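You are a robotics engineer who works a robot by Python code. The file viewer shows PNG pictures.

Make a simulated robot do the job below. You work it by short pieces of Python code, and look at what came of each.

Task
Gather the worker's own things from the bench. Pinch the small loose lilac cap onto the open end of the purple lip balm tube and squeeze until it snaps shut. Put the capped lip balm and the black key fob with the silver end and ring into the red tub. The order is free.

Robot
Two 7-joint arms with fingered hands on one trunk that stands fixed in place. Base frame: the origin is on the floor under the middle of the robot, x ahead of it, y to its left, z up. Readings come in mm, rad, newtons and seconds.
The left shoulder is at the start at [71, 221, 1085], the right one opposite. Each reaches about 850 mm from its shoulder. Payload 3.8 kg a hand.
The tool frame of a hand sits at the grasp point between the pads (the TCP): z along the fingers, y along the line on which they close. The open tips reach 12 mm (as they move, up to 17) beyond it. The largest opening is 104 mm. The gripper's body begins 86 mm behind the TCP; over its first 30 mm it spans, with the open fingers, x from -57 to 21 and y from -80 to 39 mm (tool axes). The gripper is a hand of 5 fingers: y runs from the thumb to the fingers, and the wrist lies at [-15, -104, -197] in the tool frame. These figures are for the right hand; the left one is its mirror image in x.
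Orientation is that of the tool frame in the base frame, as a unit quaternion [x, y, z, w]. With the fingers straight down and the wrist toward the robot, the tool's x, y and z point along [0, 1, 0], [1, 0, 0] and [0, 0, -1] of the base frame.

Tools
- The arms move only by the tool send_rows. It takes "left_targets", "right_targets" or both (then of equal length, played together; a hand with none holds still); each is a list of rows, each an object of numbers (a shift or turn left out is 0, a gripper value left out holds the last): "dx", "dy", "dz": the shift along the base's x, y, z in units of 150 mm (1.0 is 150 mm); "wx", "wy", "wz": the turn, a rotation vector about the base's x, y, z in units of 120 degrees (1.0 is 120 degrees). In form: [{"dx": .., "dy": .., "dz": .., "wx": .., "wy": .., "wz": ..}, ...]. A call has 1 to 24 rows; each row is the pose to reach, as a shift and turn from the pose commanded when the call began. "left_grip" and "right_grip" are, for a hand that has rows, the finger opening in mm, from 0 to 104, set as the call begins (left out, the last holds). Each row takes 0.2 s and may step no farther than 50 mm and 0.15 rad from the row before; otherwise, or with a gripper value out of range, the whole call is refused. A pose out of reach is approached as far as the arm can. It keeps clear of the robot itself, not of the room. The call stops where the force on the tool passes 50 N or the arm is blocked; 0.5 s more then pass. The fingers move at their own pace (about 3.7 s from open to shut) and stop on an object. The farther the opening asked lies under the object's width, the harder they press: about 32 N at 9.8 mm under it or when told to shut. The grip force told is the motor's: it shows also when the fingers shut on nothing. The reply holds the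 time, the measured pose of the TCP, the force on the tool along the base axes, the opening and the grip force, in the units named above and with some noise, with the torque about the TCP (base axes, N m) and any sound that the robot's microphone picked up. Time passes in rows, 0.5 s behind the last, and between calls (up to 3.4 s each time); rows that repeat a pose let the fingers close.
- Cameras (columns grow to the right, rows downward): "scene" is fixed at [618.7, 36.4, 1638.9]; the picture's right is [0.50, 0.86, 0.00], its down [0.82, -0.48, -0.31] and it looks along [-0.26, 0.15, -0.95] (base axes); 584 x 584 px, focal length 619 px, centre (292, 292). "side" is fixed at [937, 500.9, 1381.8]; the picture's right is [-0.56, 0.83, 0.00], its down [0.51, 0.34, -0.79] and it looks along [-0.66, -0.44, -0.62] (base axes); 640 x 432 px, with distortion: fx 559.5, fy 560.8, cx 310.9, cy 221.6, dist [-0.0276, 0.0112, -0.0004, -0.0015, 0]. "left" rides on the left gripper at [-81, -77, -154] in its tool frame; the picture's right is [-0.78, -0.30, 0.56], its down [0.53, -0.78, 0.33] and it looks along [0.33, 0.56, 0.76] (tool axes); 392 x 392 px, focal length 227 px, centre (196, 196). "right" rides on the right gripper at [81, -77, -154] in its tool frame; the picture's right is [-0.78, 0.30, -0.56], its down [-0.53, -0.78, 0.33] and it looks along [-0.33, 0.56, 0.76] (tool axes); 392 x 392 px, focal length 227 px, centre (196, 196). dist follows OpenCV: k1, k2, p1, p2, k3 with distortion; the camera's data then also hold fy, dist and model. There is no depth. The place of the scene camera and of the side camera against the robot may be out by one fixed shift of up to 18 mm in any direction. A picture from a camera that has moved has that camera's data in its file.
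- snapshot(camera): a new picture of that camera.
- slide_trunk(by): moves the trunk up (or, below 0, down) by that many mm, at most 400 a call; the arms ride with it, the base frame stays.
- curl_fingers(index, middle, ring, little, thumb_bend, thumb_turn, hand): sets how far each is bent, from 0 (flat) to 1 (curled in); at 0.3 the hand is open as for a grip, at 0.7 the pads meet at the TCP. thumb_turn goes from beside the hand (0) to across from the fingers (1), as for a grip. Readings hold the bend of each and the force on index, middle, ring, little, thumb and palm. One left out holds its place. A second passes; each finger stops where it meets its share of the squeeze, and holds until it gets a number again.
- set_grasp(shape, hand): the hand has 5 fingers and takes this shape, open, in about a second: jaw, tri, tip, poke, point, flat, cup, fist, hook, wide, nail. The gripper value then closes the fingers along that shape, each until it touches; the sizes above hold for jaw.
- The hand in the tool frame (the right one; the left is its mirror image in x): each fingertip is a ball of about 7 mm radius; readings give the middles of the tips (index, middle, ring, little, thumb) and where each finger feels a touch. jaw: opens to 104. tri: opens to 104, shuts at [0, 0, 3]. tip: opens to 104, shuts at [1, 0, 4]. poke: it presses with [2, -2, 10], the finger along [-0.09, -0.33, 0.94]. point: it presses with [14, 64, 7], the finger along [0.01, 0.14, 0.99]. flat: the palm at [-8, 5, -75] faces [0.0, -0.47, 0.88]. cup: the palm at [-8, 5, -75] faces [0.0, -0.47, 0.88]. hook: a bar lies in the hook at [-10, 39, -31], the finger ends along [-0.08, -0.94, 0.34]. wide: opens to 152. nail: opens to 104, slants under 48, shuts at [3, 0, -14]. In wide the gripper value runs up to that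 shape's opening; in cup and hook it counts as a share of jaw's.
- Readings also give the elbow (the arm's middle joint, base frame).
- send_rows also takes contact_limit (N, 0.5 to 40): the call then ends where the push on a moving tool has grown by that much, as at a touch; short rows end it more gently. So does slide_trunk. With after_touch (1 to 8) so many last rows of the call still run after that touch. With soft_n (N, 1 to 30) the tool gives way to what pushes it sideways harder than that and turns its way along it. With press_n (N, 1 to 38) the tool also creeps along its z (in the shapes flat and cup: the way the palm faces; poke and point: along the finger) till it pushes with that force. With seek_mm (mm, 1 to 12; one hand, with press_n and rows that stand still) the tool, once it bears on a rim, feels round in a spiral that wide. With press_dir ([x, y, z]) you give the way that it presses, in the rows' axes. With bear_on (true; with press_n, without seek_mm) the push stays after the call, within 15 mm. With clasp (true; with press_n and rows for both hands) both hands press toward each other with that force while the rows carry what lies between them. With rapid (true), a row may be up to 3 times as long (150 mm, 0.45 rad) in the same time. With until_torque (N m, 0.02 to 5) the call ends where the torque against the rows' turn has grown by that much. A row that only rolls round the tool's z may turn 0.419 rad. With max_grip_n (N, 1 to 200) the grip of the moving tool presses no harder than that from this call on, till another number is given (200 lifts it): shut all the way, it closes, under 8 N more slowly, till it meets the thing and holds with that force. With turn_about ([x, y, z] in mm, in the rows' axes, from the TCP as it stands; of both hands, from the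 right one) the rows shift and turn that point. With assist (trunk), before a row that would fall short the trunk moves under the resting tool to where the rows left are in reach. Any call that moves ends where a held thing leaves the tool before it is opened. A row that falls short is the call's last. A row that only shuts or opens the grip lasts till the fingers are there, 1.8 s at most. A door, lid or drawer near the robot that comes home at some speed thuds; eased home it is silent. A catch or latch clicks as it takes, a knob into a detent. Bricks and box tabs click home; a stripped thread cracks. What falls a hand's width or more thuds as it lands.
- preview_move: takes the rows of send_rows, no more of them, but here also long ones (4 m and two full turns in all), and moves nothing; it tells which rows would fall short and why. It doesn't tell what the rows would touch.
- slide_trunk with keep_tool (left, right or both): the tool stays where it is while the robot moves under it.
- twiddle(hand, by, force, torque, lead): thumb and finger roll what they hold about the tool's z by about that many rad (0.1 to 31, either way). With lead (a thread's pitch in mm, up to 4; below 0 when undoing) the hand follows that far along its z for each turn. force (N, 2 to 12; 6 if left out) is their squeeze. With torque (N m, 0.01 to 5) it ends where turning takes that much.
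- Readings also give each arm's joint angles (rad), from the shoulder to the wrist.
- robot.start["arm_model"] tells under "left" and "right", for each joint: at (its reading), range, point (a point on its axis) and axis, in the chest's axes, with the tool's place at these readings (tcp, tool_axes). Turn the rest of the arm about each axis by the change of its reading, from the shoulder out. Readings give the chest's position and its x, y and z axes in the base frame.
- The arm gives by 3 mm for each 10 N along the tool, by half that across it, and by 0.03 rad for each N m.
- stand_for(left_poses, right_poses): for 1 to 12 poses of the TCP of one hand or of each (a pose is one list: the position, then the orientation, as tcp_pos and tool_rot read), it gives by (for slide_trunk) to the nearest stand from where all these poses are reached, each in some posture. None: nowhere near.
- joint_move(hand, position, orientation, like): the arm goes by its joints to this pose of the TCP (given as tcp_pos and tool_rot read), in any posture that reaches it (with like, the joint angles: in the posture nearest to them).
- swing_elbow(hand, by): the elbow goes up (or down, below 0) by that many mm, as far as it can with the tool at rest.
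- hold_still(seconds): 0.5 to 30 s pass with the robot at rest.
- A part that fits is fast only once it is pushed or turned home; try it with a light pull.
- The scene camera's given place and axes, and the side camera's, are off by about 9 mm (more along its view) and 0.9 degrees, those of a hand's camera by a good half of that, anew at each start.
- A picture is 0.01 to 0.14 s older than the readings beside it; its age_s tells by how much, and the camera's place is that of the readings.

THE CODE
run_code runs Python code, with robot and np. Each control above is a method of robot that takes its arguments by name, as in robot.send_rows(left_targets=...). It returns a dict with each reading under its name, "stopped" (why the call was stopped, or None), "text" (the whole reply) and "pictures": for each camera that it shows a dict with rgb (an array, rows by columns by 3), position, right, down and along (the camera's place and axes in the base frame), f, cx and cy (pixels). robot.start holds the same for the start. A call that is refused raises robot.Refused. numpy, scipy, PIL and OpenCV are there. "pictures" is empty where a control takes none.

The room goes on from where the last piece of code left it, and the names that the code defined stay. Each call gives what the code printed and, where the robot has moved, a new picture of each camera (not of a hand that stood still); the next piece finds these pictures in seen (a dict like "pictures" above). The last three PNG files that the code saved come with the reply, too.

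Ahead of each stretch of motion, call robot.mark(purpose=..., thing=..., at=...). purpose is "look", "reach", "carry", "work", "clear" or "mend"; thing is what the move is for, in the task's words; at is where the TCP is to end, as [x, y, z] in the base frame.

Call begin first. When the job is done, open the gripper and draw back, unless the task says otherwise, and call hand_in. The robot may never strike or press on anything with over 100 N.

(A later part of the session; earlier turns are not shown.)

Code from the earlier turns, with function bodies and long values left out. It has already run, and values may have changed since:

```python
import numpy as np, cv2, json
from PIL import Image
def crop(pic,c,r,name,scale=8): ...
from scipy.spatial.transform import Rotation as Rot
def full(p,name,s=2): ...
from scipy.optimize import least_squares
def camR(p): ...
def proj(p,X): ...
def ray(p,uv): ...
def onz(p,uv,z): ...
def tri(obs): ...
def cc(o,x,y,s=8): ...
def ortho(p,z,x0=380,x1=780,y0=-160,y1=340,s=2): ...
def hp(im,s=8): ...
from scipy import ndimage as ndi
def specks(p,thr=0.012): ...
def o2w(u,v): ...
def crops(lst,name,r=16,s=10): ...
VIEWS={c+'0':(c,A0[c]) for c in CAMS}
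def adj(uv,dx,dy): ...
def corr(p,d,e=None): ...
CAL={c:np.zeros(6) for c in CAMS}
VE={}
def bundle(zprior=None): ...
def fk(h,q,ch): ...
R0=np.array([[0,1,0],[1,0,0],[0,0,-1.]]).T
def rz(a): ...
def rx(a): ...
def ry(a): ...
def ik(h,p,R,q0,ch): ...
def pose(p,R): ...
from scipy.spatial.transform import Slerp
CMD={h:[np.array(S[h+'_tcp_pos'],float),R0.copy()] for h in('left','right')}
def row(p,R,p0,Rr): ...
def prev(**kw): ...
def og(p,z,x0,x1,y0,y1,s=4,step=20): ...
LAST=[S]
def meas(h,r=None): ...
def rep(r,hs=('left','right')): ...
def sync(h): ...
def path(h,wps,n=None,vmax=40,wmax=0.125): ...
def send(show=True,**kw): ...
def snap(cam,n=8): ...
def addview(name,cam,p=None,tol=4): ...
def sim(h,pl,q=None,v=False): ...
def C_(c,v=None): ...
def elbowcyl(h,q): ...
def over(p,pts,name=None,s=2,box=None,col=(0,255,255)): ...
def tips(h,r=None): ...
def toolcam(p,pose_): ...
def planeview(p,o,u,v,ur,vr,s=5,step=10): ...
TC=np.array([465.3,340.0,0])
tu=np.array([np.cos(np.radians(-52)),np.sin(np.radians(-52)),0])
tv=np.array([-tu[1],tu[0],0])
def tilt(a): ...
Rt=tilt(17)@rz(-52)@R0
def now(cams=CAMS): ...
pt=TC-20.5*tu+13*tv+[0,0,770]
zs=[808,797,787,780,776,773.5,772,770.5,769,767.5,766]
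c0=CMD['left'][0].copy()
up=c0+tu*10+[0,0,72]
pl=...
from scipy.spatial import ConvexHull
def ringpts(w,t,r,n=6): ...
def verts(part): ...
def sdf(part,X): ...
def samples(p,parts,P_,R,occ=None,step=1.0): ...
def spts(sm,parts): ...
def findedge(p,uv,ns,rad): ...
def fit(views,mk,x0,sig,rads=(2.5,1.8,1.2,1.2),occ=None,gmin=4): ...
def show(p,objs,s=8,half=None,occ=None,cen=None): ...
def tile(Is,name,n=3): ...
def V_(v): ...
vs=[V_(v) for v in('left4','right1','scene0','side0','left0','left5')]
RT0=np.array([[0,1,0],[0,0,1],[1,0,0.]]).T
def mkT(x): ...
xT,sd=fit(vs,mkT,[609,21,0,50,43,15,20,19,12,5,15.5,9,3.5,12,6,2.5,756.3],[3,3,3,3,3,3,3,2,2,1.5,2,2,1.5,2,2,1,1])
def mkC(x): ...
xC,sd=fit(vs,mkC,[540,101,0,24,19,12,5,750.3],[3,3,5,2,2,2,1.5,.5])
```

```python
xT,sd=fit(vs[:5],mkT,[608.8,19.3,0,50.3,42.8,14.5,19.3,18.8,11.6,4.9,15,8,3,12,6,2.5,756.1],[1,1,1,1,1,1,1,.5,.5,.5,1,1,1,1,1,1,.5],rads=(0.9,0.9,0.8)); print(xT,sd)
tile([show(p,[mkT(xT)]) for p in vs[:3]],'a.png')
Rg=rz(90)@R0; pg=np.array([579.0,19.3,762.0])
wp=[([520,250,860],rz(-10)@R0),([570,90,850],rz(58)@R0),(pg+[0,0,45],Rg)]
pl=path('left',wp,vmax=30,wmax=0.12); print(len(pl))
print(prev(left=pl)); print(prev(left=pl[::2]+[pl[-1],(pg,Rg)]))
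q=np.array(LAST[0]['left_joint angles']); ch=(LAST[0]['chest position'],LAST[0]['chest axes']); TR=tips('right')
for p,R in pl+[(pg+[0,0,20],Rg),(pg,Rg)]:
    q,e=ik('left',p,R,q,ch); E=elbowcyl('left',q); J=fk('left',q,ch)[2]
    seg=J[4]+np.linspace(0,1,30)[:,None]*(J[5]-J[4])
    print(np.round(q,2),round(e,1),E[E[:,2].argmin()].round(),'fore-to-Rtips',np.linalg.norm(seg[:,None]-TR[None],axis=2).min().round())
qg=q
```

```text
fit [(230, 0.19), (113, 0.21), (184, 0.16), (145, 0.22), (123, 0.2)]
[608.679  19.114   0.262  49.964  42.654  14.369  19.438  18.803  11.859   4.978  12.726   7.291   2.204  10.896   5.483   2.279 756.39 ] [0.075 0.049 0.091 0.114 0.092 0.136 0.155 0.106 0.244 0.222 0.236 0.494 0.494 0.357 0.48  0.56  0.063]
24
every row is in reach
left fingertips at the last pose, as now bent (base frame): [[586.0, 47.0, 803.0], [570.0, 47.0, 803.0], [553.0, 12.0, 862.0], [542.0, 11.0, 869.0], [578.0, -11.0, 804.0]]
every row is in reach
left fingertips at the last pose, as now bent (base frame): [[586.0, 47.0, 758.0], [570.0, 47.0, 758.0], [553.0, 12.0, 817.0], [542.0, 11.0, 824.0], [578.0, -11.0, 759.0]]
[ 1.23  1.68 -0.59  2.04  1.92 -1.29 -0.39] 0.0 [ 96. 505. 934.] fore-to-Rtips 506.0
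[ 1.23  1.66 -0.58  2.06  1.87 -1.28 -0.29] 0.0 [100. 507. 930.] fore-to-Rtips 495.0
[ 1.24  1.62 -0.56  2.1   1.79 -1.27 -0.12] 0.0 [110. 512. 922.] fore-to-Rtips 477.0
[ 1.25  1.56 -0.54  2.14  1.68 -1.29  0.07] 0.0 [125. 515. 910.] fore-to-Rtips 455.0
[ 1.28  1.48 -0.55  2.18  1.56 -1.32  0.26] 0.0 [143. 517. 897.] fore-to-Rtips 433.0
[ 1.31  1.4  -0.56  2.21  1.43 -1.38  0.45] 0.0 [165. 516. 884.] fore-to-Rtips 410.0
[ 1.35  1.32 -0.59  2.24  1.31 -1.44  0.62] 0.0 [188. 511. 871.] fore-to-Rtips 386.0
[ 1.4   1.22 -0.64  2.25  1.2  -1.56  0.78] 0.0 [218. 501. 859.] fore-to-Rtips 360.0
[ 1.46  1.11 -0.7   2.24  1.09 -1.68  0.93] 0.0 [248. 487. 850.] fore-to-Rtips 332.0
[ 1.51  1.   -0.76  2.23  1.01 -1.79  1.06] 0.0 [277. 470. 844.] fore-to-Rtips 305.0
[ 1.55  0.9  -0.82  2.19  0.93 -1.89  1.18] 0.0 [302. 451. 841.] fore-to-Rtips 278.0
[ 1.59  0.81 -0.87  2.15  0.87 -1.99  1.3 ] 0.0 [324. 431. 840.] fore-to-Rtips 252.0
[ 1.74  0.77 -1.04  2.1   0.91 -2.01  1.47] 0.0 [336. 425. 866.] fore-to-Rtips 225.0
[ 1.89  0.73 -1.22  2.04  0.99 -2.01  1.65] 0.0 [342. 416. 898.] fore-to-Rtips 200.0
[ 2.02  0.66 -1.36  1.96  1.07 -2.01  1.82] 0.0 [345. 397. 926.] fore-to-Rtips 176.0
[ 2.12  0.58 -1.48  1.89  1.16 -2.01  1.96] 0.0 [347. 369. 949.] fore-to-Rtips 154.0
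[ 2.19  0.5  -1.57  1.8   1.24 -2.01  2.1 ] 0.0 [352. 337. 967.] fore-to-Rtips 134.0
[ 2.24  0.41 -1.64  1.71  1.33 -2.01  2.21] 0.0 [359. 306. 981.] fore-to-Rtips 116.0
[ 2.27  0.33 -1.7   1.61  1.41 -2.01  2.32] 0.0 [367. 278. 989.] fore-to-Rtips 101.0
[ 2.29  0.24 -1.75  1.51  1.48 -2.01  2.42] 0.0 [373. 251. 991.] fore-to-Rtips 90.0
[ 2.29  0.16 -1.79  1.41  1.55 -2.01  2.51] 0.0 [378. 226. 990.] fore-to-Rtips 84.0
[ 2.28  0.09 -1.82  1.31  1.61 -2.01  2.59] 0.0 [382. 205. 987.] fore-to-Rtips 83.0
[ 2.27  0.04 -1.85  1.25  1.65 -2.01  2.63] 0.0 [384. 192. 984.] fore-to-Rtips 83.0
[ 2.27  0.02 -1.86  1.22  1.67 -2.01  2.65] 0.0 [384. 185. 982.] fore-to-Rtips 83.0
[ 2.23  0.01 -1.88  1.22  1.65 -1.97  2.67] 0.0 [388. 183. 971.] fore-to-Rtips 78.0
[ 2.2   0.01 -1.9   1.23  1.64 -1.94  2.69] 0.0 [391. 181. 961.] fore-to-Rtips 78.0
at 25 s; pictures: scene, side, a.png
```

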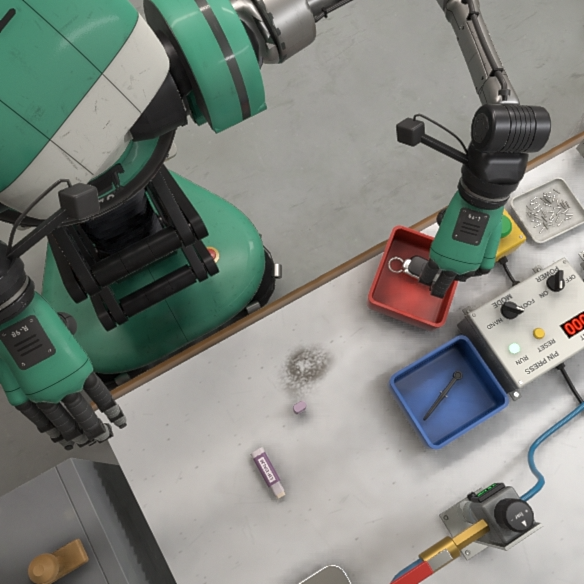

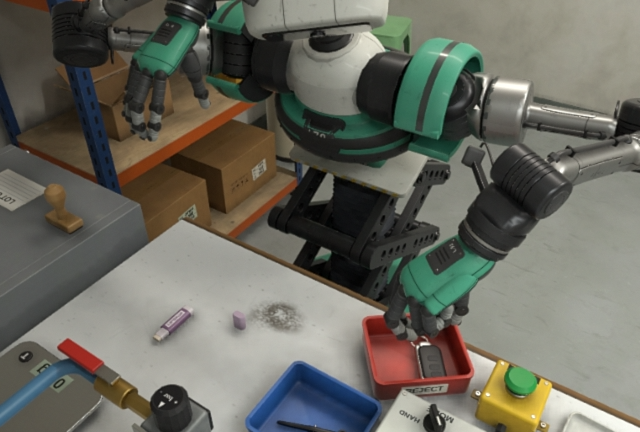

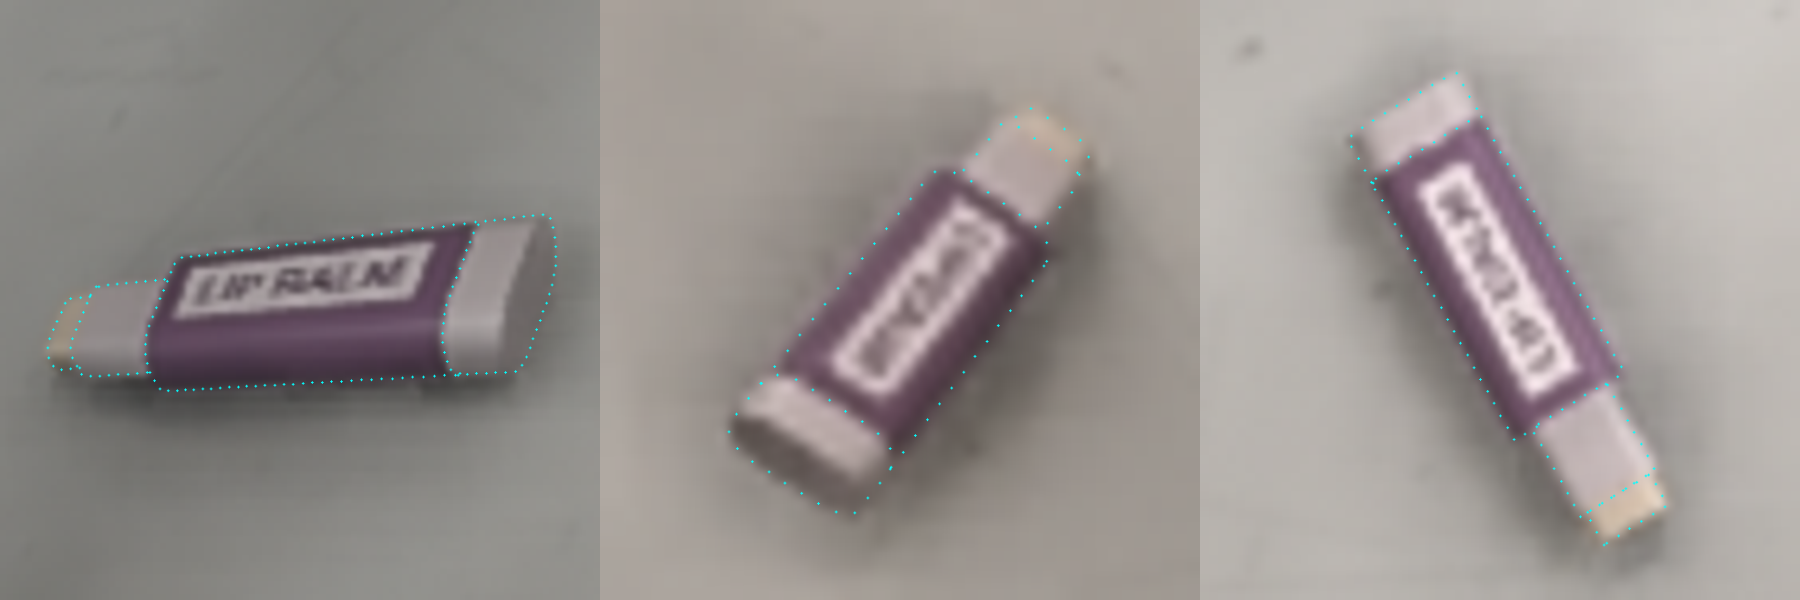

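```python
pg=np.array([581.0,19.3,762.0])
robot.mark(purpose='reach',thing='purple lip balm tube',at=pg.tolist())
wp=[([520,250,838],rz(-12)@R0),([570,90,825],rz(54)@R0),(pg+[0,0,30],Rg)]
pl=path('left',wp,vmax=30,wmax=0.12); print(len(pl),prev(left=pl))
r=send(left=pl,left_grip=32)
```

```text
24 every row is in reach
left fingertips at the last pose, as now bent (base frame): [[588.0, 47.0, 788.0], [572.0, 47.0, 788.0], [555.0, 12.0, 847.0], [544.0, 11.0, 854.0], [580.0, -11.0, 789.0]]
t 30.5 stopped None
left
   tcp_pos=[580.0, 19.8, 791.2]
   tool_rot=[-0.004, 1.0, 0.0, 0.0]
   contact_force=[0.3, 0.3, -0.6]
   ft_torque=[0.0, -0.03, -0.01]
   grip_width=32.0
   gripper_force=0.0
   finger forces=[0.0, 0.0, 0.0, 0.0, 0.0, 0.0]
   bend=[0.57, 0.58, 0.95, 0.96, 0.57, 1.0]
   fingertips=[[-10.1, 23.1, 4.0], [7.9, 22.6, 4.2], [24.6, -7.1, -55.7], [36.5, -7.7, -61.9], [0.2, -24.4, 4.2]]
   joint angles=[2.25, 0.012, -1.88, 1.215, 1.67, -1.981, 2.667]
   elbow=[400.5, 196.5, 1037.5]
{"left joints allow a turn about the tool's z of": [0.349, -0.698]} [80.5, 0.0, 976.3]
left err [-1.   0.5 -0.8] [0.    0.    0.458]
at 30 s; pictures: scene, left, side
```

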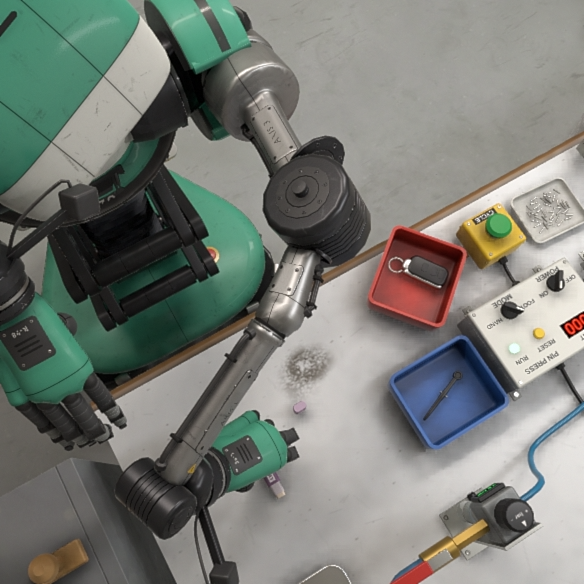

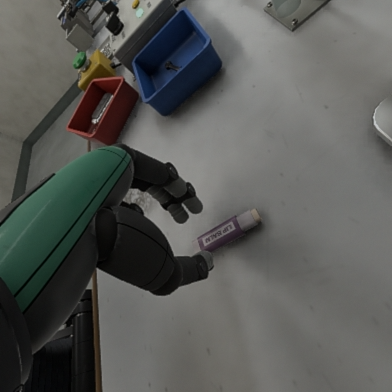

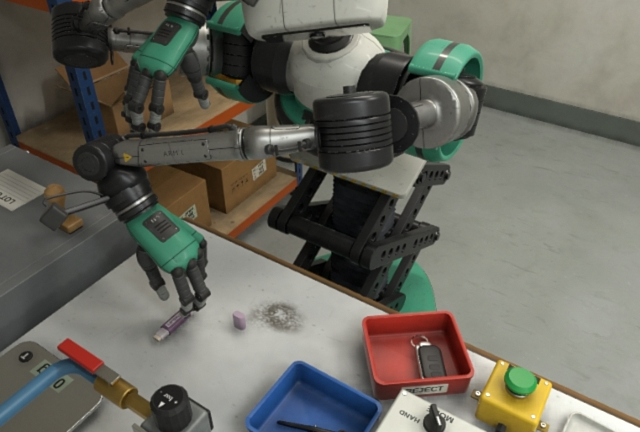

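```python
addview('left6','left');bundle((750.1,0.5))
vs=[V_(v) for v in('left6','left4','right1','scene0','side0','left0')]
def occdark(p,X,thr=None):
    u=proj(p,X)[0]
    for poly in p.get('mask',[]):
        if cv2.pointPolygonTest(np.array(poly,np.float32),(float(u[0]),float(u[1])),False)>=0: return True
    return False
vs[0]['mask']=[[(190,246),(215,246),(220,275),(190,275)]]
xT,sd=fit(vs,mkT,xT,[1,1,1,1,1,1,1,.5,.5,.5,1,1,1,1,1,1,.5],rads=(1.1,0.9,0.8),occ=occdark); print(xT,sd)
xC,sd=fit(vs[1:],mkC,xC,[3,3,5,2,2,2,1.5,.5],rads=(1.2,1)); print(xC,sd)
tile([show(p,[mkT(xT)]) for p in vs[:2]],'a.png',2)
over(vs[0],[],'b.png',12,(190,195,270,265));
```

```text
left6 matches 39 mean off [1.669 0.407] [0. 0. 0.]
scene0 105 rms 0.11
side0 61 rms 0.13
left0 32 rms 0.15
right0 54 rms 0.10
left1 32 rms 0.12
right1 53 rms 0.10
left2 11 rms 0.15
left4 27 rms 0.18
left5 25 rms 0.15
left6 39 rms 0.16
scene [-7.1 12.4  6.8] [ 0.03  0.74 -0.1 ] +- [1.7 1.5 1. ] [0.09 0.11 0.08]
side [-12.3   7.3   6.5] [0.08 0.34 0.49] +- [1.  0.9 0.9] [0.05 0.08 0.05]
left [ 1.9  3.9 -0.4] [-0.17  0.1  -0.14] +- [0.4 0.3 0.5] [0.05 0.04 0.06]
right [0.7 4.6 3.6] [-0.1   0.36 -0.41] +- [0.8 0.6 0.7] [0.08 0.09 0.08]
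z 750.2177857043785 0.4833816493621241 shift [ 5.322 -9.885 -8.468]
fit [(189, 0.31), (231, 0.19), (112, 0.22), (185, 0.22), (145, 0.25), (122, 0.21)]
[609.264  19.471   0.134  49.945  42.704  14.48   18.938  18.826  12.128   5.194  13.156   6.471   1.052  11.314   6.179   2.431 756.249] [0.062 0.036 0.08  0.104 0.084 0.115 0.16  0.103 0.222 0.21  0.238 0.437 0.463 0.371 0.525 0.592 0.045]
fit [(101, 0.25), (53, 0.22), (42, 0.43), (54, 0.11), (45, 0.16)]
[539.495  99.549   0.557  23.8    18.646  11.432   4.93  749.617] [0.051 0.06  0.698 0.339 0.261 0.182 0.315 0.217]
at 30 s; pictures: a.png, b.png
```

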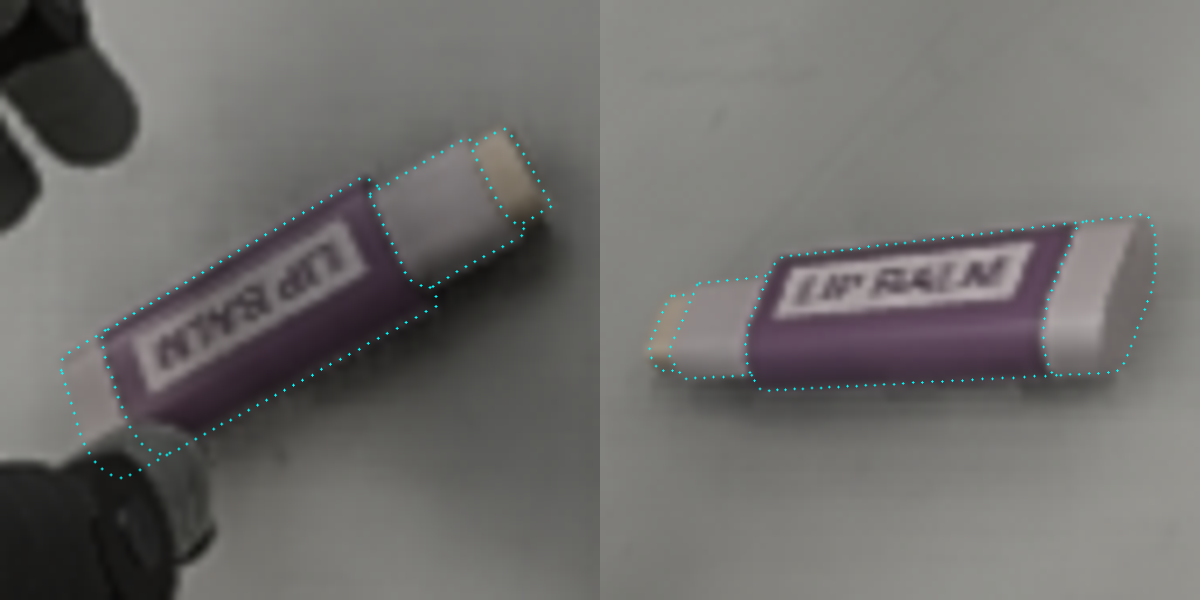

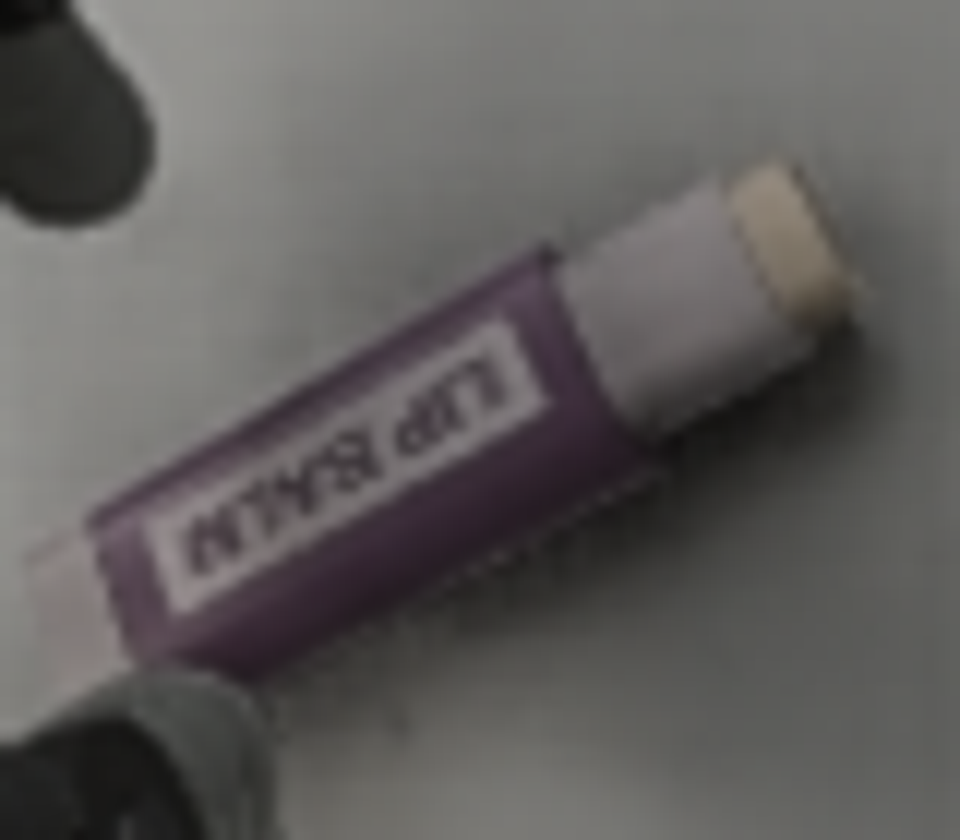

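```python
pg=np.array([583.0,19.6,762.0]); Rg=rz(89.7)@R0
zs=[787,779,772,768,765.5,764,763,762.3,761.7,761.2]
r=send(left=[([pg[0],pg[1],z],Rg) for z in zs],contact_limit=3.0)
```

```text
t 33.4 stopped stopped in row 10 (left hand): the force on the tool changed by as much as was asked; the commanded pose now lies on the row's line, as far along as the tool got
left
   tcp_pos=[583.7, 19.0, 762.8]
   tool_rot=[0.001, 1.0, -0.001, -0.001]
   contact_force=[0.1, 0.7, 1.2]
   ft_torque=[0.06, 0.0, 0.03]
   grip_width=32.4
   gripper_force=0.0
   finger forces=[1.2, 0.4, 0.0, 0.0, 0.1, 0.1]
   bend=[0.57, 0.58, 0.95, 0.96, 0.57, 1.0]
   fingertips=[[-10.1, 23.1, 4.0], [7.9, 22.6, 4.2], [24.6, -7.1, -55.7], [36.5, -7.7, -61.9], [0.2, -24.4, 4.2]]
   joint angles=[2.231, -0.01, -1.955, 1.206, 1.686, -1.904, 2.669]
   elbow=[402.1, 190.7, 1029.7]
{'left_touch': [[-12.9, 23.1, 11.9], [12.9, 20.9, 12.4], None, None, None], "left joints allow a turn about the tool's z of": [0.349, -0.524], 'stopped in row 10 (left hand)': "the force on the tool changed by as much as was asked; the commanded pose now lies on the row's line, as far along as the tool got"} [80.1, -1.4, 977.2]
left err [ 0.7 -0.6  1.6] [-0.114  0.115  0.185]
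at 33 s; pictures: scene, left, side
```

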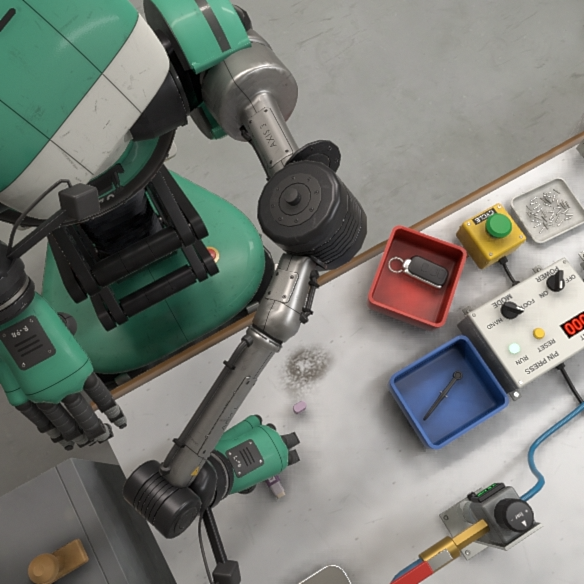

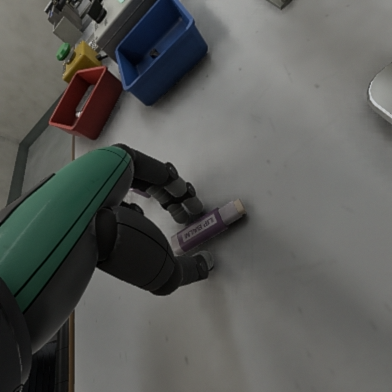

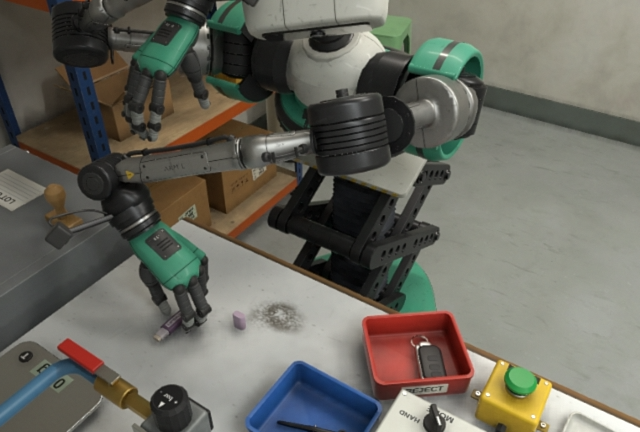

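```python
CMD['left']=[np.array([pg[0],pg[1],762.6]),Rg]
r=send(left=[(np.array([pg[0],pg[1],761.9]),Rg)]*4,left_grip=0,max_grip_n=22)
pp=corr(snap('left'),CAL['left']); over(pp,[],'a.png',10,(160,185,260,285));
```

```text
t 35.3 stopped None
left
   tcp_pos=[581.8, 17.5, 762.7]
   tool_rot=[0.002, 1.0, -0.001, 0.0]
   contact_force=[1.6, -0.7, 2.9]
   ft_torque=[-0.02, 0.0, 0.0]
   grip_width=13.3
   gripper_force=21.8
   finger forces=[9.8, 8.1, 0.0, 0.0, 19.2, 0.0]
   bend=[0.67, 0.67, 1.0, 1.0, 0.63, 1.0]
   fingertips=[[-8.5, 12.1, 4.2], [9.8, 12.0, 2.7], [24.0, -7.2, -63.7], [36.5, -7.4, -68.4], [-0.8, -15.9, 1.8]]
   joint angles=[2.231, -0.009, -1.953, 1.211, 1.688, -1.902, 2.672]
   elbow=[402.1, 190.7, 1029.7]
{'left_mean force': [0.06, -0.63, 3.18], 'left_touch': [[-7.6, 8.4, 5.4], [9.0, 8.1, 4.5], None, None, [0.2, -11.0, 4.5]], 'right_mean force': [0.31, 0.1, -0.19], "left joints allow a turn about the tool's z of": [0.349, -0.524]} [80.0, -1.5, 977.3]
left err [-1.2 -2.1  0.8] [-0.115  0.     0.071]
at 35 s; pictures: scene, left, side, a.png
```

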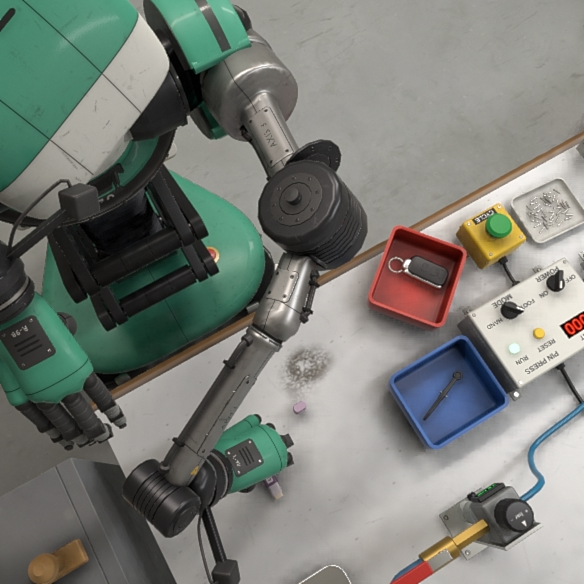

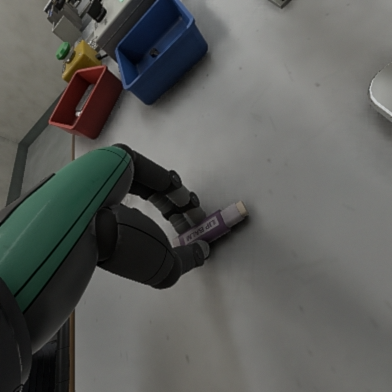

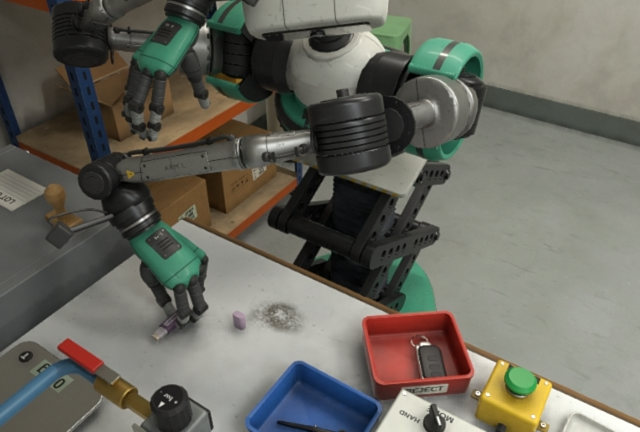

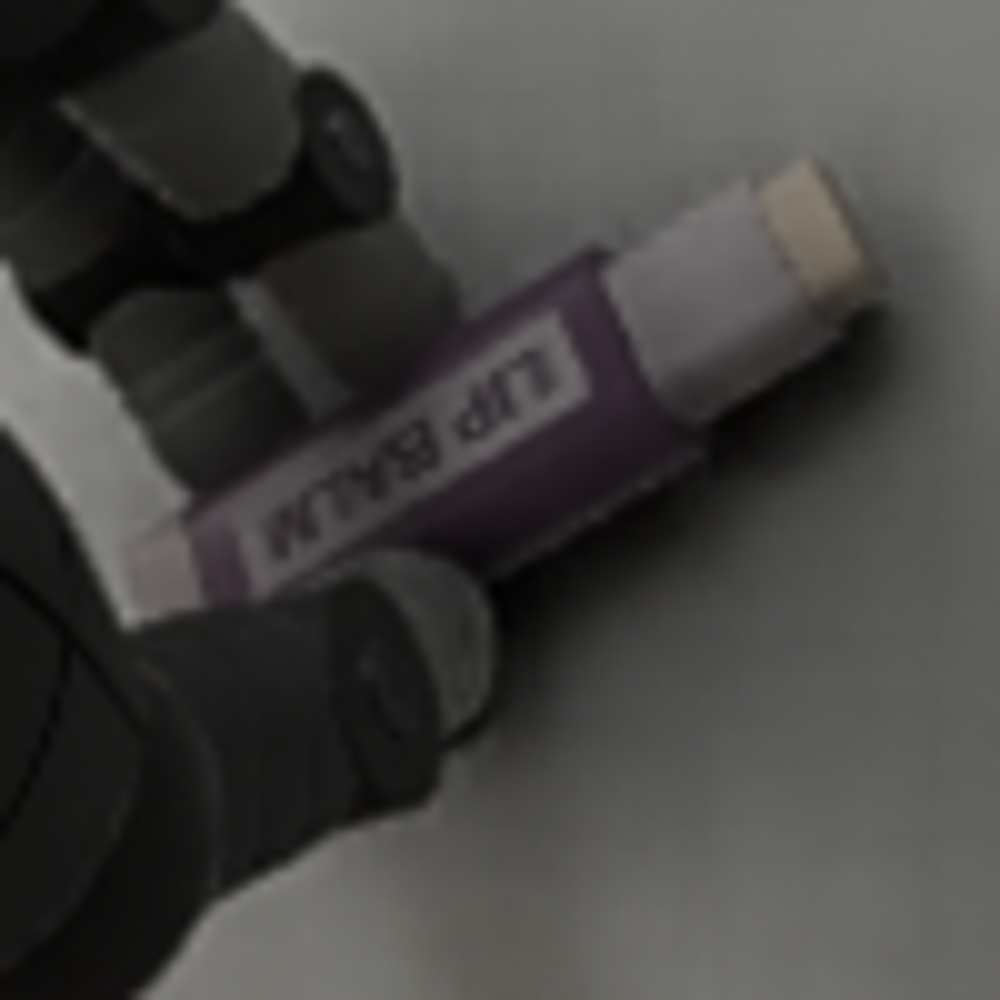

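```python
def asm(psi,th):
    RL=rz(psi)@rx(-th)@R0; a=-RL[:,0]; x=-RL[:,1]; z=-a
    return RL,np.c_[x,np.cross(z,x),z],a
pc=np.array([539.5,99.5,770.0])
qc=sim('right',path('right',[(pc+[0,0,40],R0),(pc,R0)])); E=elbowcyl('right',qc); print(E[E[:,2].argmin()])
def lin(p0,R0_,p1,R1,n=12):
    g=Slerp([0,1],Rot.from_matrix([R0_,R1])); return [(np.array(p0)*(1-a)+np.array(p1)*a,g(a).as_matrix()) for a in np.linspace(0,1,n+1)[1:]]
for PL,psi,th in [([560,200,850],0,45),([560,200,850],-20,45),([580,200,840],-25,50),([560,200,840],-30,60),([540,205,840],-30,40)]:
    RL,RR,a=asm(psi,th); PL=np.array(PL,float); print('--',PL,psi,th)
    q=sim('left',lin(*CMD['left'],PL,RL)); E=elbowcyl('left',q); print(E[E[:,2].argmin()].round())
    q=sim('right',lin(pc,R0,PL+a*50,RR),qc); E=elbowcyl('right',q); print(E[E[:,2].argmin()].round(),'cams',(PL+RL@[-81,-77,-154]).round(),(PL+a*50+RR@[81,-77,-154]).round())
```

```text
right [ 1.93  0.17 -1.53  1.76  0.9  -1.61  1.56] maxerr 0.0 elbow [ 410. -244.  955.] wrist [435.  84. 967.]
[ 430.565 -276.176  906.79 ]
-- [560. 200. 850.] 0 45
left [ 2.4   1.49 -1.98  2.09  1.84 -0.63  0.75] maxerr 0.0 elbow [167. 508. 973.] wrist [456. 350. 979.]
[136. 485. 925.]
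right [ 1.53  0.35 -1.04  1.52  2.06 -0.74 -0.88] maxerr 0.0 elbow [ 381. -298.  858.] wrist [575. -49. 951.]
[ 386. -307.  797.] cams [ 483.  252. 1016.] [479.   1. 940.]
-- [560. 200. 850.] -20 45
left [ 2.18  1.35 -1.77  1.83  2.33 -0.85  0.11] maxerr 0.0 elbow [207. 498. 977.] wrist [513. 377. 979.]
[187. 465. 929.]
right [ 2.    0.55 -1.65  1.88  0.66 -0.13  0.94] maxerr 0.0 elbow [ 381. -349.  971.] wrist [489. -39. 951.]
[ 379. -312.  922.] cams [ 505.  275. 1016.] [416.  41. 940.]
-- [580. 200. 840.] -25 50
left [ 2.    1.24 -1.65  1.63  2.5  -0.94 -0.07] maxerr 0.0 elbow [239. 487. 966.] wrist [553. 390. 955.]
[266. 458. 918.]
right [ 2.01  0.49 -1.63  1.83  0.79 -0.27  0.84] maxerr 0.0 elbow [ 388. -335.  975.] wrist [493. -23. 962.]
[ 369. -302.  927.] cams [ 538.  292. 1001.] [426.  62. 947.]
-- [560. 200. 840.] -30 60
left [ 1.9   1.24 -1.6   1.57  2.7  -1.06 -0.19] maxerr 0.0 elbow [240. 486. 954.] wrist [559. 407. 926.]
[277. 480. 905.]
right [ 1.98  0.41 -1.48  1.86  0.96 -0.63  0.72] maxerr 0.0 elbow [ 396. -313.  970.] wrist [ 466.    7. 1002.]
[ 378. -344.  920.] cams [540. 319. 987.] [406.  94. 978.]
-- [540. 205. 840.] -30 40
left [ 2.18  1.34 -1.77  1.8   2.35 -0.97 -0.05] maxerr 0.0 elbow [212. 497. 978.] wrist [519. 377. 982.]
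[190. 465. 930.]
right [ 1.77  0.55 -1.52  2.07  0.01 -0.47  1.39] maxerr 0.0 elbow [ 376. -350.  913.] wrist [425. -25. 919.]
[ 408. -357.  861.] cams [ 492.  275. 1010.] [367.  67. 912.]
at 35 s; pictures: none, as the robot has not moved
```

```python
PL=np.array([550,200,855.]); RL,RR,ax=asm(-15,58)
robot.mark(purpose='carry',thing='purple lip balm tube',at=PL.tolist())
c0=CMD['left'][0]
wp=[(c0+[0,1,22],Rg),([575,70,822],rz(48)@rx(-10)@R0),([562,145,846],rz(8)@rx(-32)@R0),(PL,RL)]
pl=path('left',wp,vmax=14,wmax=0.12); print(len(pl),prev(left=pl)); q=sim('left',pl)
qa=sim('right',lin(pc,R0,PL+ax*90,RR)+[(PL+ax*45,RR)],qc); E=elbowcyl('right',qa); print(E[E[:,2].argmin()].round())
r=send(left=pl)
```

```text
23 every row is in reach
left fingertips at the last pose, as now bent (base frame): [[558.0, 189.0, 859.0], [561.0, 199.0, 845.0], [559.0, 265.0, 868.0], [561.0, 276.0, 860.0], [534.0, 202.0, 854.0]]
left [ 2.22  1.43 -1.89  1.87  2.58 -0.75  0.04] maxerr 0.0 elbow [184. 505. 971.] wrist [494. 396. 947.]
right [ 1.82  0.41 -1.3   1.74  1.49 -0.6  -0.02] maxerr 0.0 elbow [ 394. -313.  931.] wrist [ 508.  -13. 1005.]
[ 399. -341.  876.]
t 40.4 stopped None
left
   tcp_pos=[549.2, 199.2, 855.0]
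   tool_rot=[0.693, 0.533, -0.387, 0.293]
   contact_force=[-0.6, -0.2, -0.1]
   ft_torque=[0.03, -0.01, -0.01]
   grip_width=13.0
   gripper_force=22.2
   finger forces=[8.4, 8.7, 0.0, 0.0, 18.0, 0.0]
   bend=[0.67, 0.67, 1.0, 1.0, 0.63, 1.0]
   fingertips=[[-8.5, 12.1, 4.2], [9.8, 12.0, 2.7], [25.2, -3.9, -65.7], [37.1, -5.8, -71.1], [0.7, -15.3, 2.4]]
   joint angles=[2.194, 1.436, -1.862, 1.876, 2.562, -0.747, 0.058]
   elbow=[181.4, 505.9, 967.8]
{'left_touch': [[-8.1, 7.8, 4.7], [10.2, 7.7, 6.2], None, None, [0.7, -11.1, 4.2]], "left joints allow a turn about the tool's z of": [0.349, -2.793]} [80.3, -1.4, 977.2]
left err [-0.8 -0.8 -0. ] [ 0.02   0.377 -0.076]
at 40 s; pictures: scene, left, side
```

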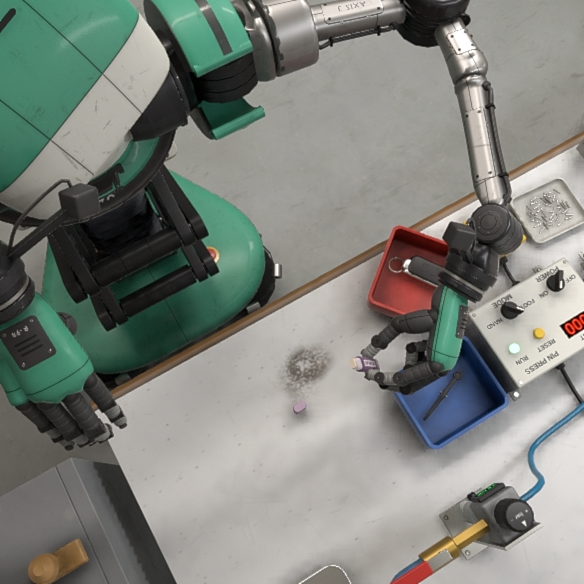

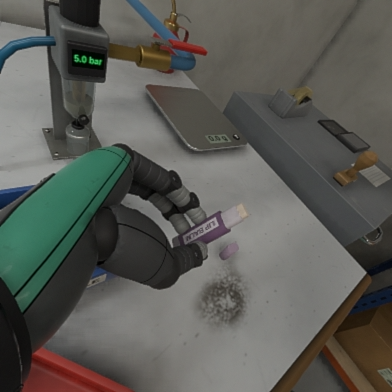

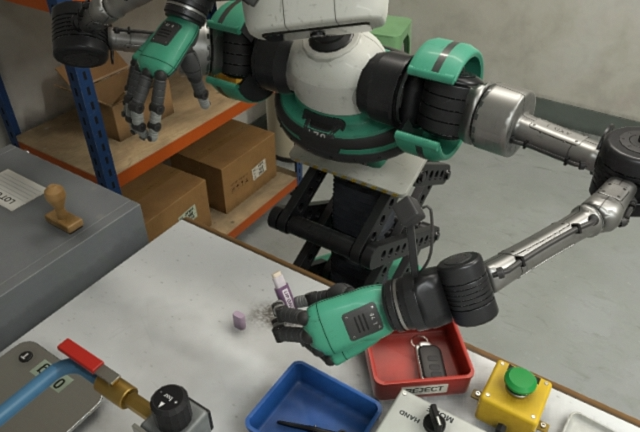

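```python
addview('left7','left'); T7={c:snap(c) for c in('scene','side')}; poseL7=meas('left')
pc=np.array([539.5,99.5,769.0])
robot.mark(purpose='reach',thing='lilac cap',at=pc.tolist())
r=robot.set_grasp(shape='tri',hand='right'); LAST[0]=r; sync('right'); print(CMD['right'])
pl=path('right',[([505,40,880],R0),(pc+[0,0,36],R0)],vmax=27); print(len(pl),prev(right=pl+[(pc,R0)]))
r=send(right=pl,right_grip=28)
```

```text
left7 matches 62 mean off [-0.035 -0.296] [0. 0. 0.]
[array([421.2, -91.5, 980.4]), array([[-0.   ,  1.   ,  0.003],
       [ 1.   , -0.   ,  0.003],
       [ 0.003,  0.003, -1.   ]])]
14 every row is in reach
right fingertips at the last pose, as now bent (base frame): [[597.0, 109.0, 766.0], [598.0, 91.0, 765.0], [532.0, 75.0, 821.0], [530.0, 63.0, 826.0], [480.0, 100.0, 767.0]]
t 44.6 stopped None
right
   tcp_pos=[538.3, 100.6, 803.9]
   tool_rot=[0.706, 0.708, -0.001, 0.0]
   contact_force=[-0.4, 0.4, -0.4]
   ft_torque=[0.0, 0.02, 0.0]
   grip_width=26.2
   gripper_force=0.1
   finger forces=[0.0, 0.0, 0.1, 0.1, 0.0, 0.0]
   bend=[0.59, 0.6, 0.95, 0.96, 0.6, 1.0]
   fingertips=[[9.6, 20.7, 3.8], [-8.7, 20.6, 3.9], [-25.4, -7.5, -55.0], [-35.7, -9.1, -61.8], [-0.2, -21.9, 3.1]]
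   joint angles=[2.11, 0.176, -1.593, 1.756, 1.072, -1.557, 1.587]
   elbow=[406.7, -243.4, 1005.1]
{'left_touch': [[-8.4, 7.9, 5.0], [10.0, 7.7, 5.3], None, None, [1.4, -10.1, 3.4]], "right joints allow a turn about the tool's z of": [1.571, -2.967]} [80.2, -1.3, 977.3]
right err [-1.2  1.1 -1.1] [-0.081  0.081  0.162]
at 45 s; pictures: scene, right, side
```

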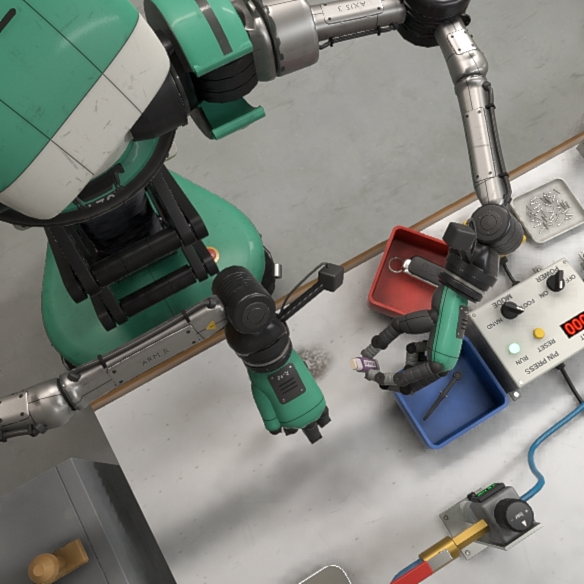

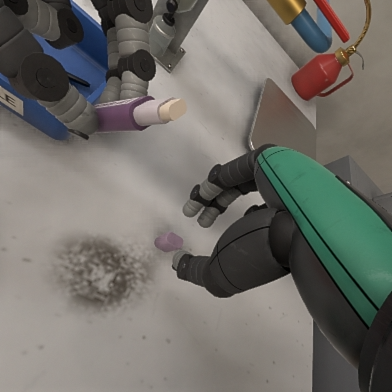

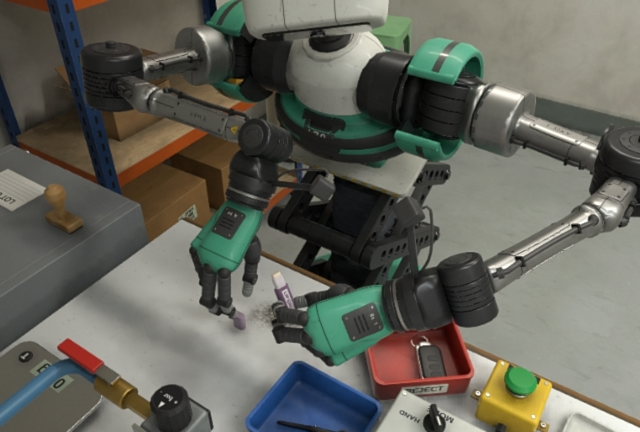

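```python
addview('right2','right'); pl8=addview('left8','left'); bundle((750.3,0.4))
vs=[V_(v) for v in('right2','left8','left4','right1','side0')]
xC,sd=fit(vs,mkC,xC,[3,3,5,2,2,2,1.5,.5],rads=(1.5,1.2,1)); print(xC,sd)
tile([show(p,[mkC(xC)]) for p in vs[:3]],'a.png')
over(vs[0],[],'b.png',10,(90,80,200,145)); over(vs[1],[],'c.png',10,(165,190,260,265));
```

```text
right2 matches 36 mean off [-1.489  0.727] [0. 0. 0.]
left8 matches 39 mean off [-0.243 -0.275] [0. 0. 0.]
scene0 115 rms 0.11
side0 61 rms 0.13
left0 32 rms 0.16
right0 54 rms 0.11
left1 32 rms 0.13
right1 53 rms 0.10
left2 11 rms 0.19
left4 27 rms 0.24
left5 25 rms 0.16
left6 39 rms 0.18
left7 62 rms 0.11
right2 36 rms 0.18
left8 39 rms 0.09
scene [-7.3 11.1  7.5] [-0.05  0.77 -0.15] +- [1.4 1.2 0.7] [0.08 0.09 0.05]
side [-11.1   7.2   6.7] [0.06 0.28 0.47] +- [0.8 0.8 0.7] [0.05 0.06 0.04]
left [1.9 4.  0.2] [-0.21  0.06 -0.16] +- [0.2 0.2 0.3] [0.03 0.04 0.04]
right [0.5 2.8 3.6] [-0.2   0.37 -0.56] +- [0.4 0.4 0.4] [0.05 0.05 0.05]
z 750.0837102884562 0.25570396884368424 shift [ 4.277 -9.239 -8.626]
fit [(77, 0.24), (56, 0.18), (105, 0.24), (54, 0.24), (54, 0.14)]
[539.659 100.163  -0.27   23.101  19.001  11.764   5.131 749.835] [0.046 0.058 0.627 0.295 0.238 0.151 0.276 0.194]
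at 45 s; pictures: a.png, b.png, c.png
```

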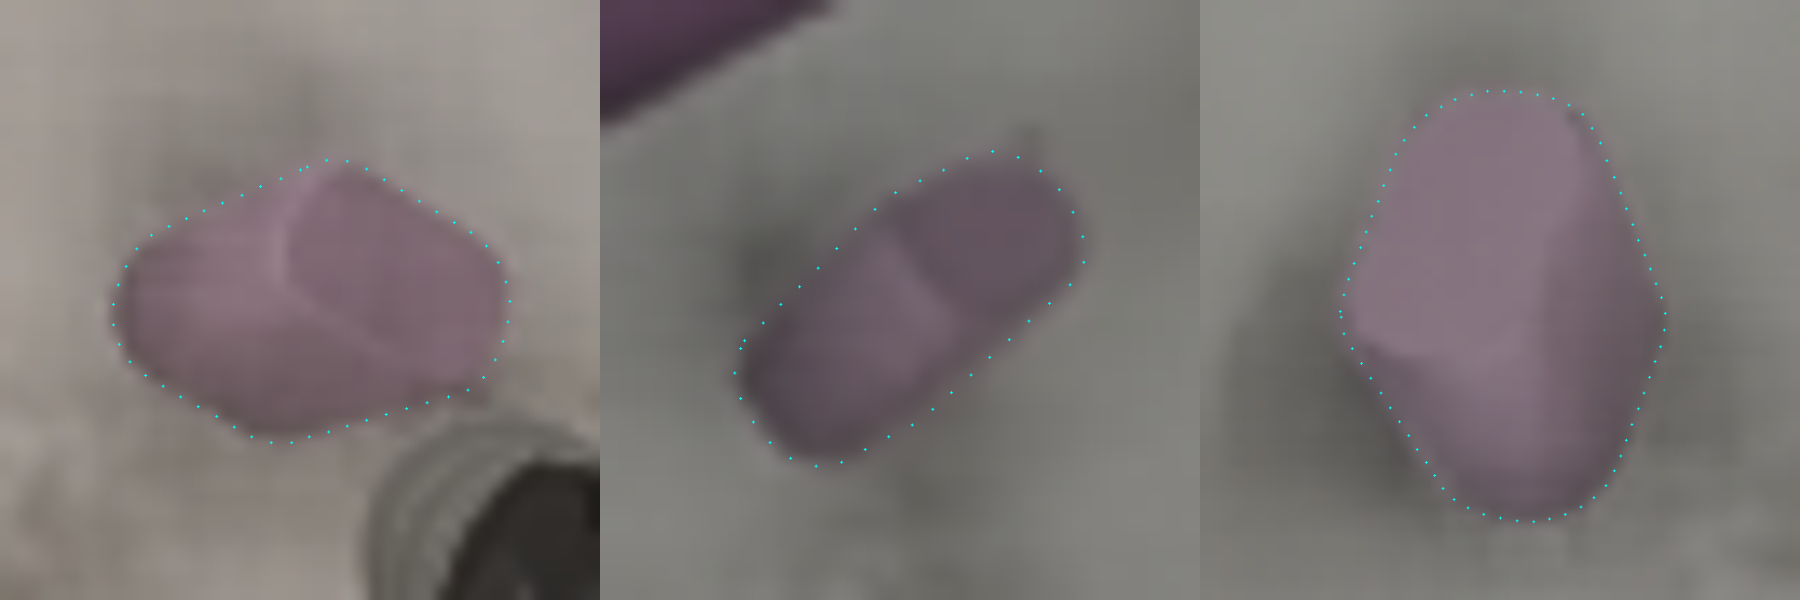

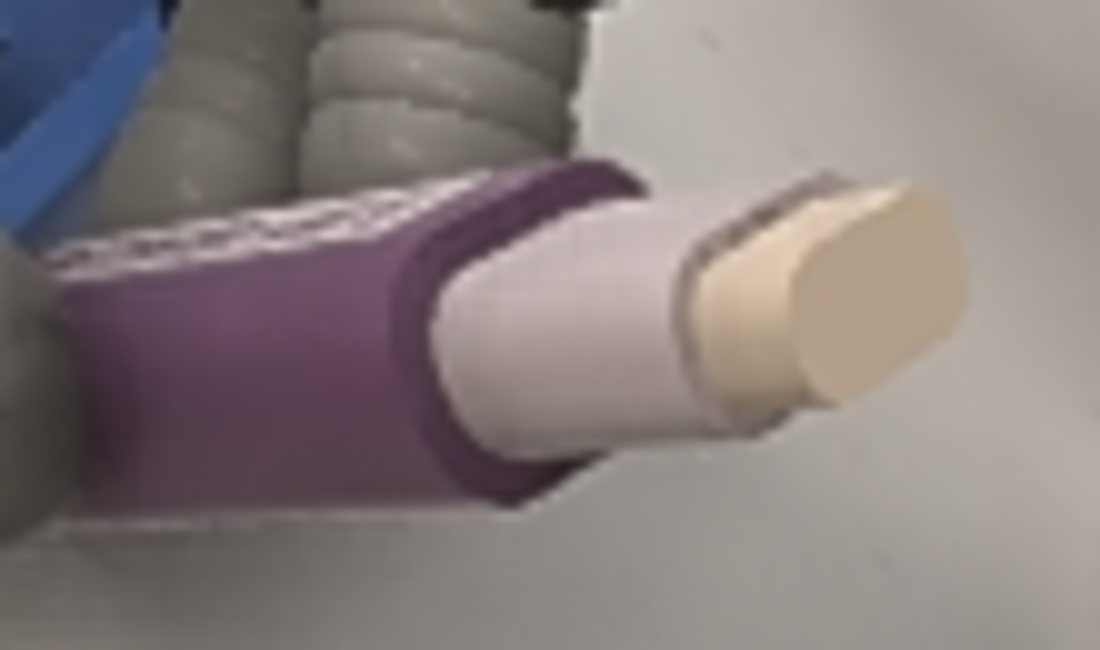

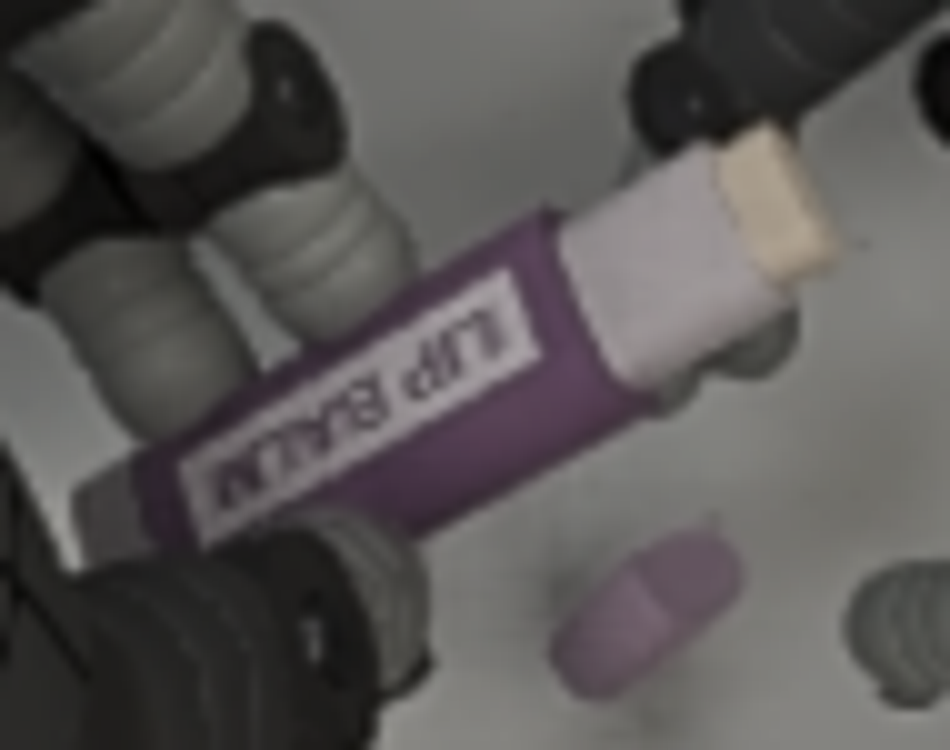

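```python
pLm,RLm=meas('left')
RTL=np.array([[0,1,0],[0,0,-1],[-1,0,0.]]).T  # tube local axes in left tool frame
def mkT6(x,pose_=None):
    P_,R=pose_ or (pLm,RLm); d=x[6:]
    return [(-50,-42.7,d[2],d[3],d[4]),(-42.7,0,d[2],d[3],d[4]),(0,d[0],d[5],d[6],d[7]),(d[0],d[1],d[8],d[9],d[10])],P_+R@x[:3],R@RTL@Rot.from_rotvec(np.radians(x[3:6])).as_matrix()
vr,vl=V_('right2'),V_('left8')
MASKL=[[(160,247),(185,243),(197,239),(206,241),(212,250),(212,270),(160,270)]]
vl['mask']=MASKL; vr['mask']=[[(60,90),(94,102),(100,115),(98,135),(60,140)]]
x0=[-27.5,-1.5,6.5,0,0,0,14.5,19.2,18.9,11.8,5,14,7.5,3.2,11.8,5.5,2.4]
x6,sd=fit([vr,vl],mkT6,x0,[1,1,1,2,2,3]+[.02]*11,rads=(2.0,1.5,1.2),occ=occdark)
x6,sd=fit([vr,vl],mkT6,x6,[1,1,1,2,2,3]+[.7]*11,rads=(1.5,1.2,1,.8,.8),occ=occdark); print(x6,sd)
tile([show(p,[mkT6(x6)],occ=occdark) for p in(vr,vl)],'a.png',2)
pc=np.array([540.3,99.6,769.5])
r=send(right=[(pc+[0,0,z],R0) for z in(31,23,14,7,2.5,0.5,0)],right_grip=22)
```

```text
fit [(287, 0.36), (200, 0.33)]
fit [(287, 0.23), (199, 0.26)]
[-27.695  -2.737   6.509   0.756  -0.786  -0.351  14.113  18.922  19.301  12.126   6.007  14.557   8.024   3.282  12.51    6.182   2.638] [0.064 0.04  0.02  0.074 0.134 0.416 0.093 0.094 0.277 0.123 0.369 0.183 0.077 0.212 0.213 0.074 0.222]
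t 46.3 stopped None
right
   tcp_pos=[539.8, 100.3, 770.2]
   tool_rot=[0.707, 0.707, -0.001, 0.0]
   contact_force=[-0.4, -0.3, -0.7]
   ft_torque=[0.01, -0.01, 0.01]
   grip_width=21.0
   gripper_force=0.1
   finger forces=[0.1, 0.1, 0.0, 0.1, 0.1, 0.0]
   bend=[0.6, 0.61, 0.95, 0.96, 0.62, 1.0]
   fingertips=[[8.0, 17.9, 4.5], [-8.7, 17.5, 3.7], [-25.4, -7.5, -55.0], [-36.9, -8.0, -62.0], [0.4, -19.1, 2.3]]
   joint angles=[2.054, 0.173, -1.641, 1.759, 1.005, -1.522, 1.618]
   elbow=[410.1, -241.2, 985.4]
{'left_touch': [[-6.8, 8.0, 5.2], [10.0, 8.1, 4.4], None, None, [0.9, -9.9, 3.3]], "right joints allow a turn about the tool's z of": [1.571, -2.967]} [80.3, -1.2, 977.3]
right err [-0.5  0.7  0.7] [-0.081  0.081  0.   ]
at 46 s; pictures: scene, right, side, a.png
```

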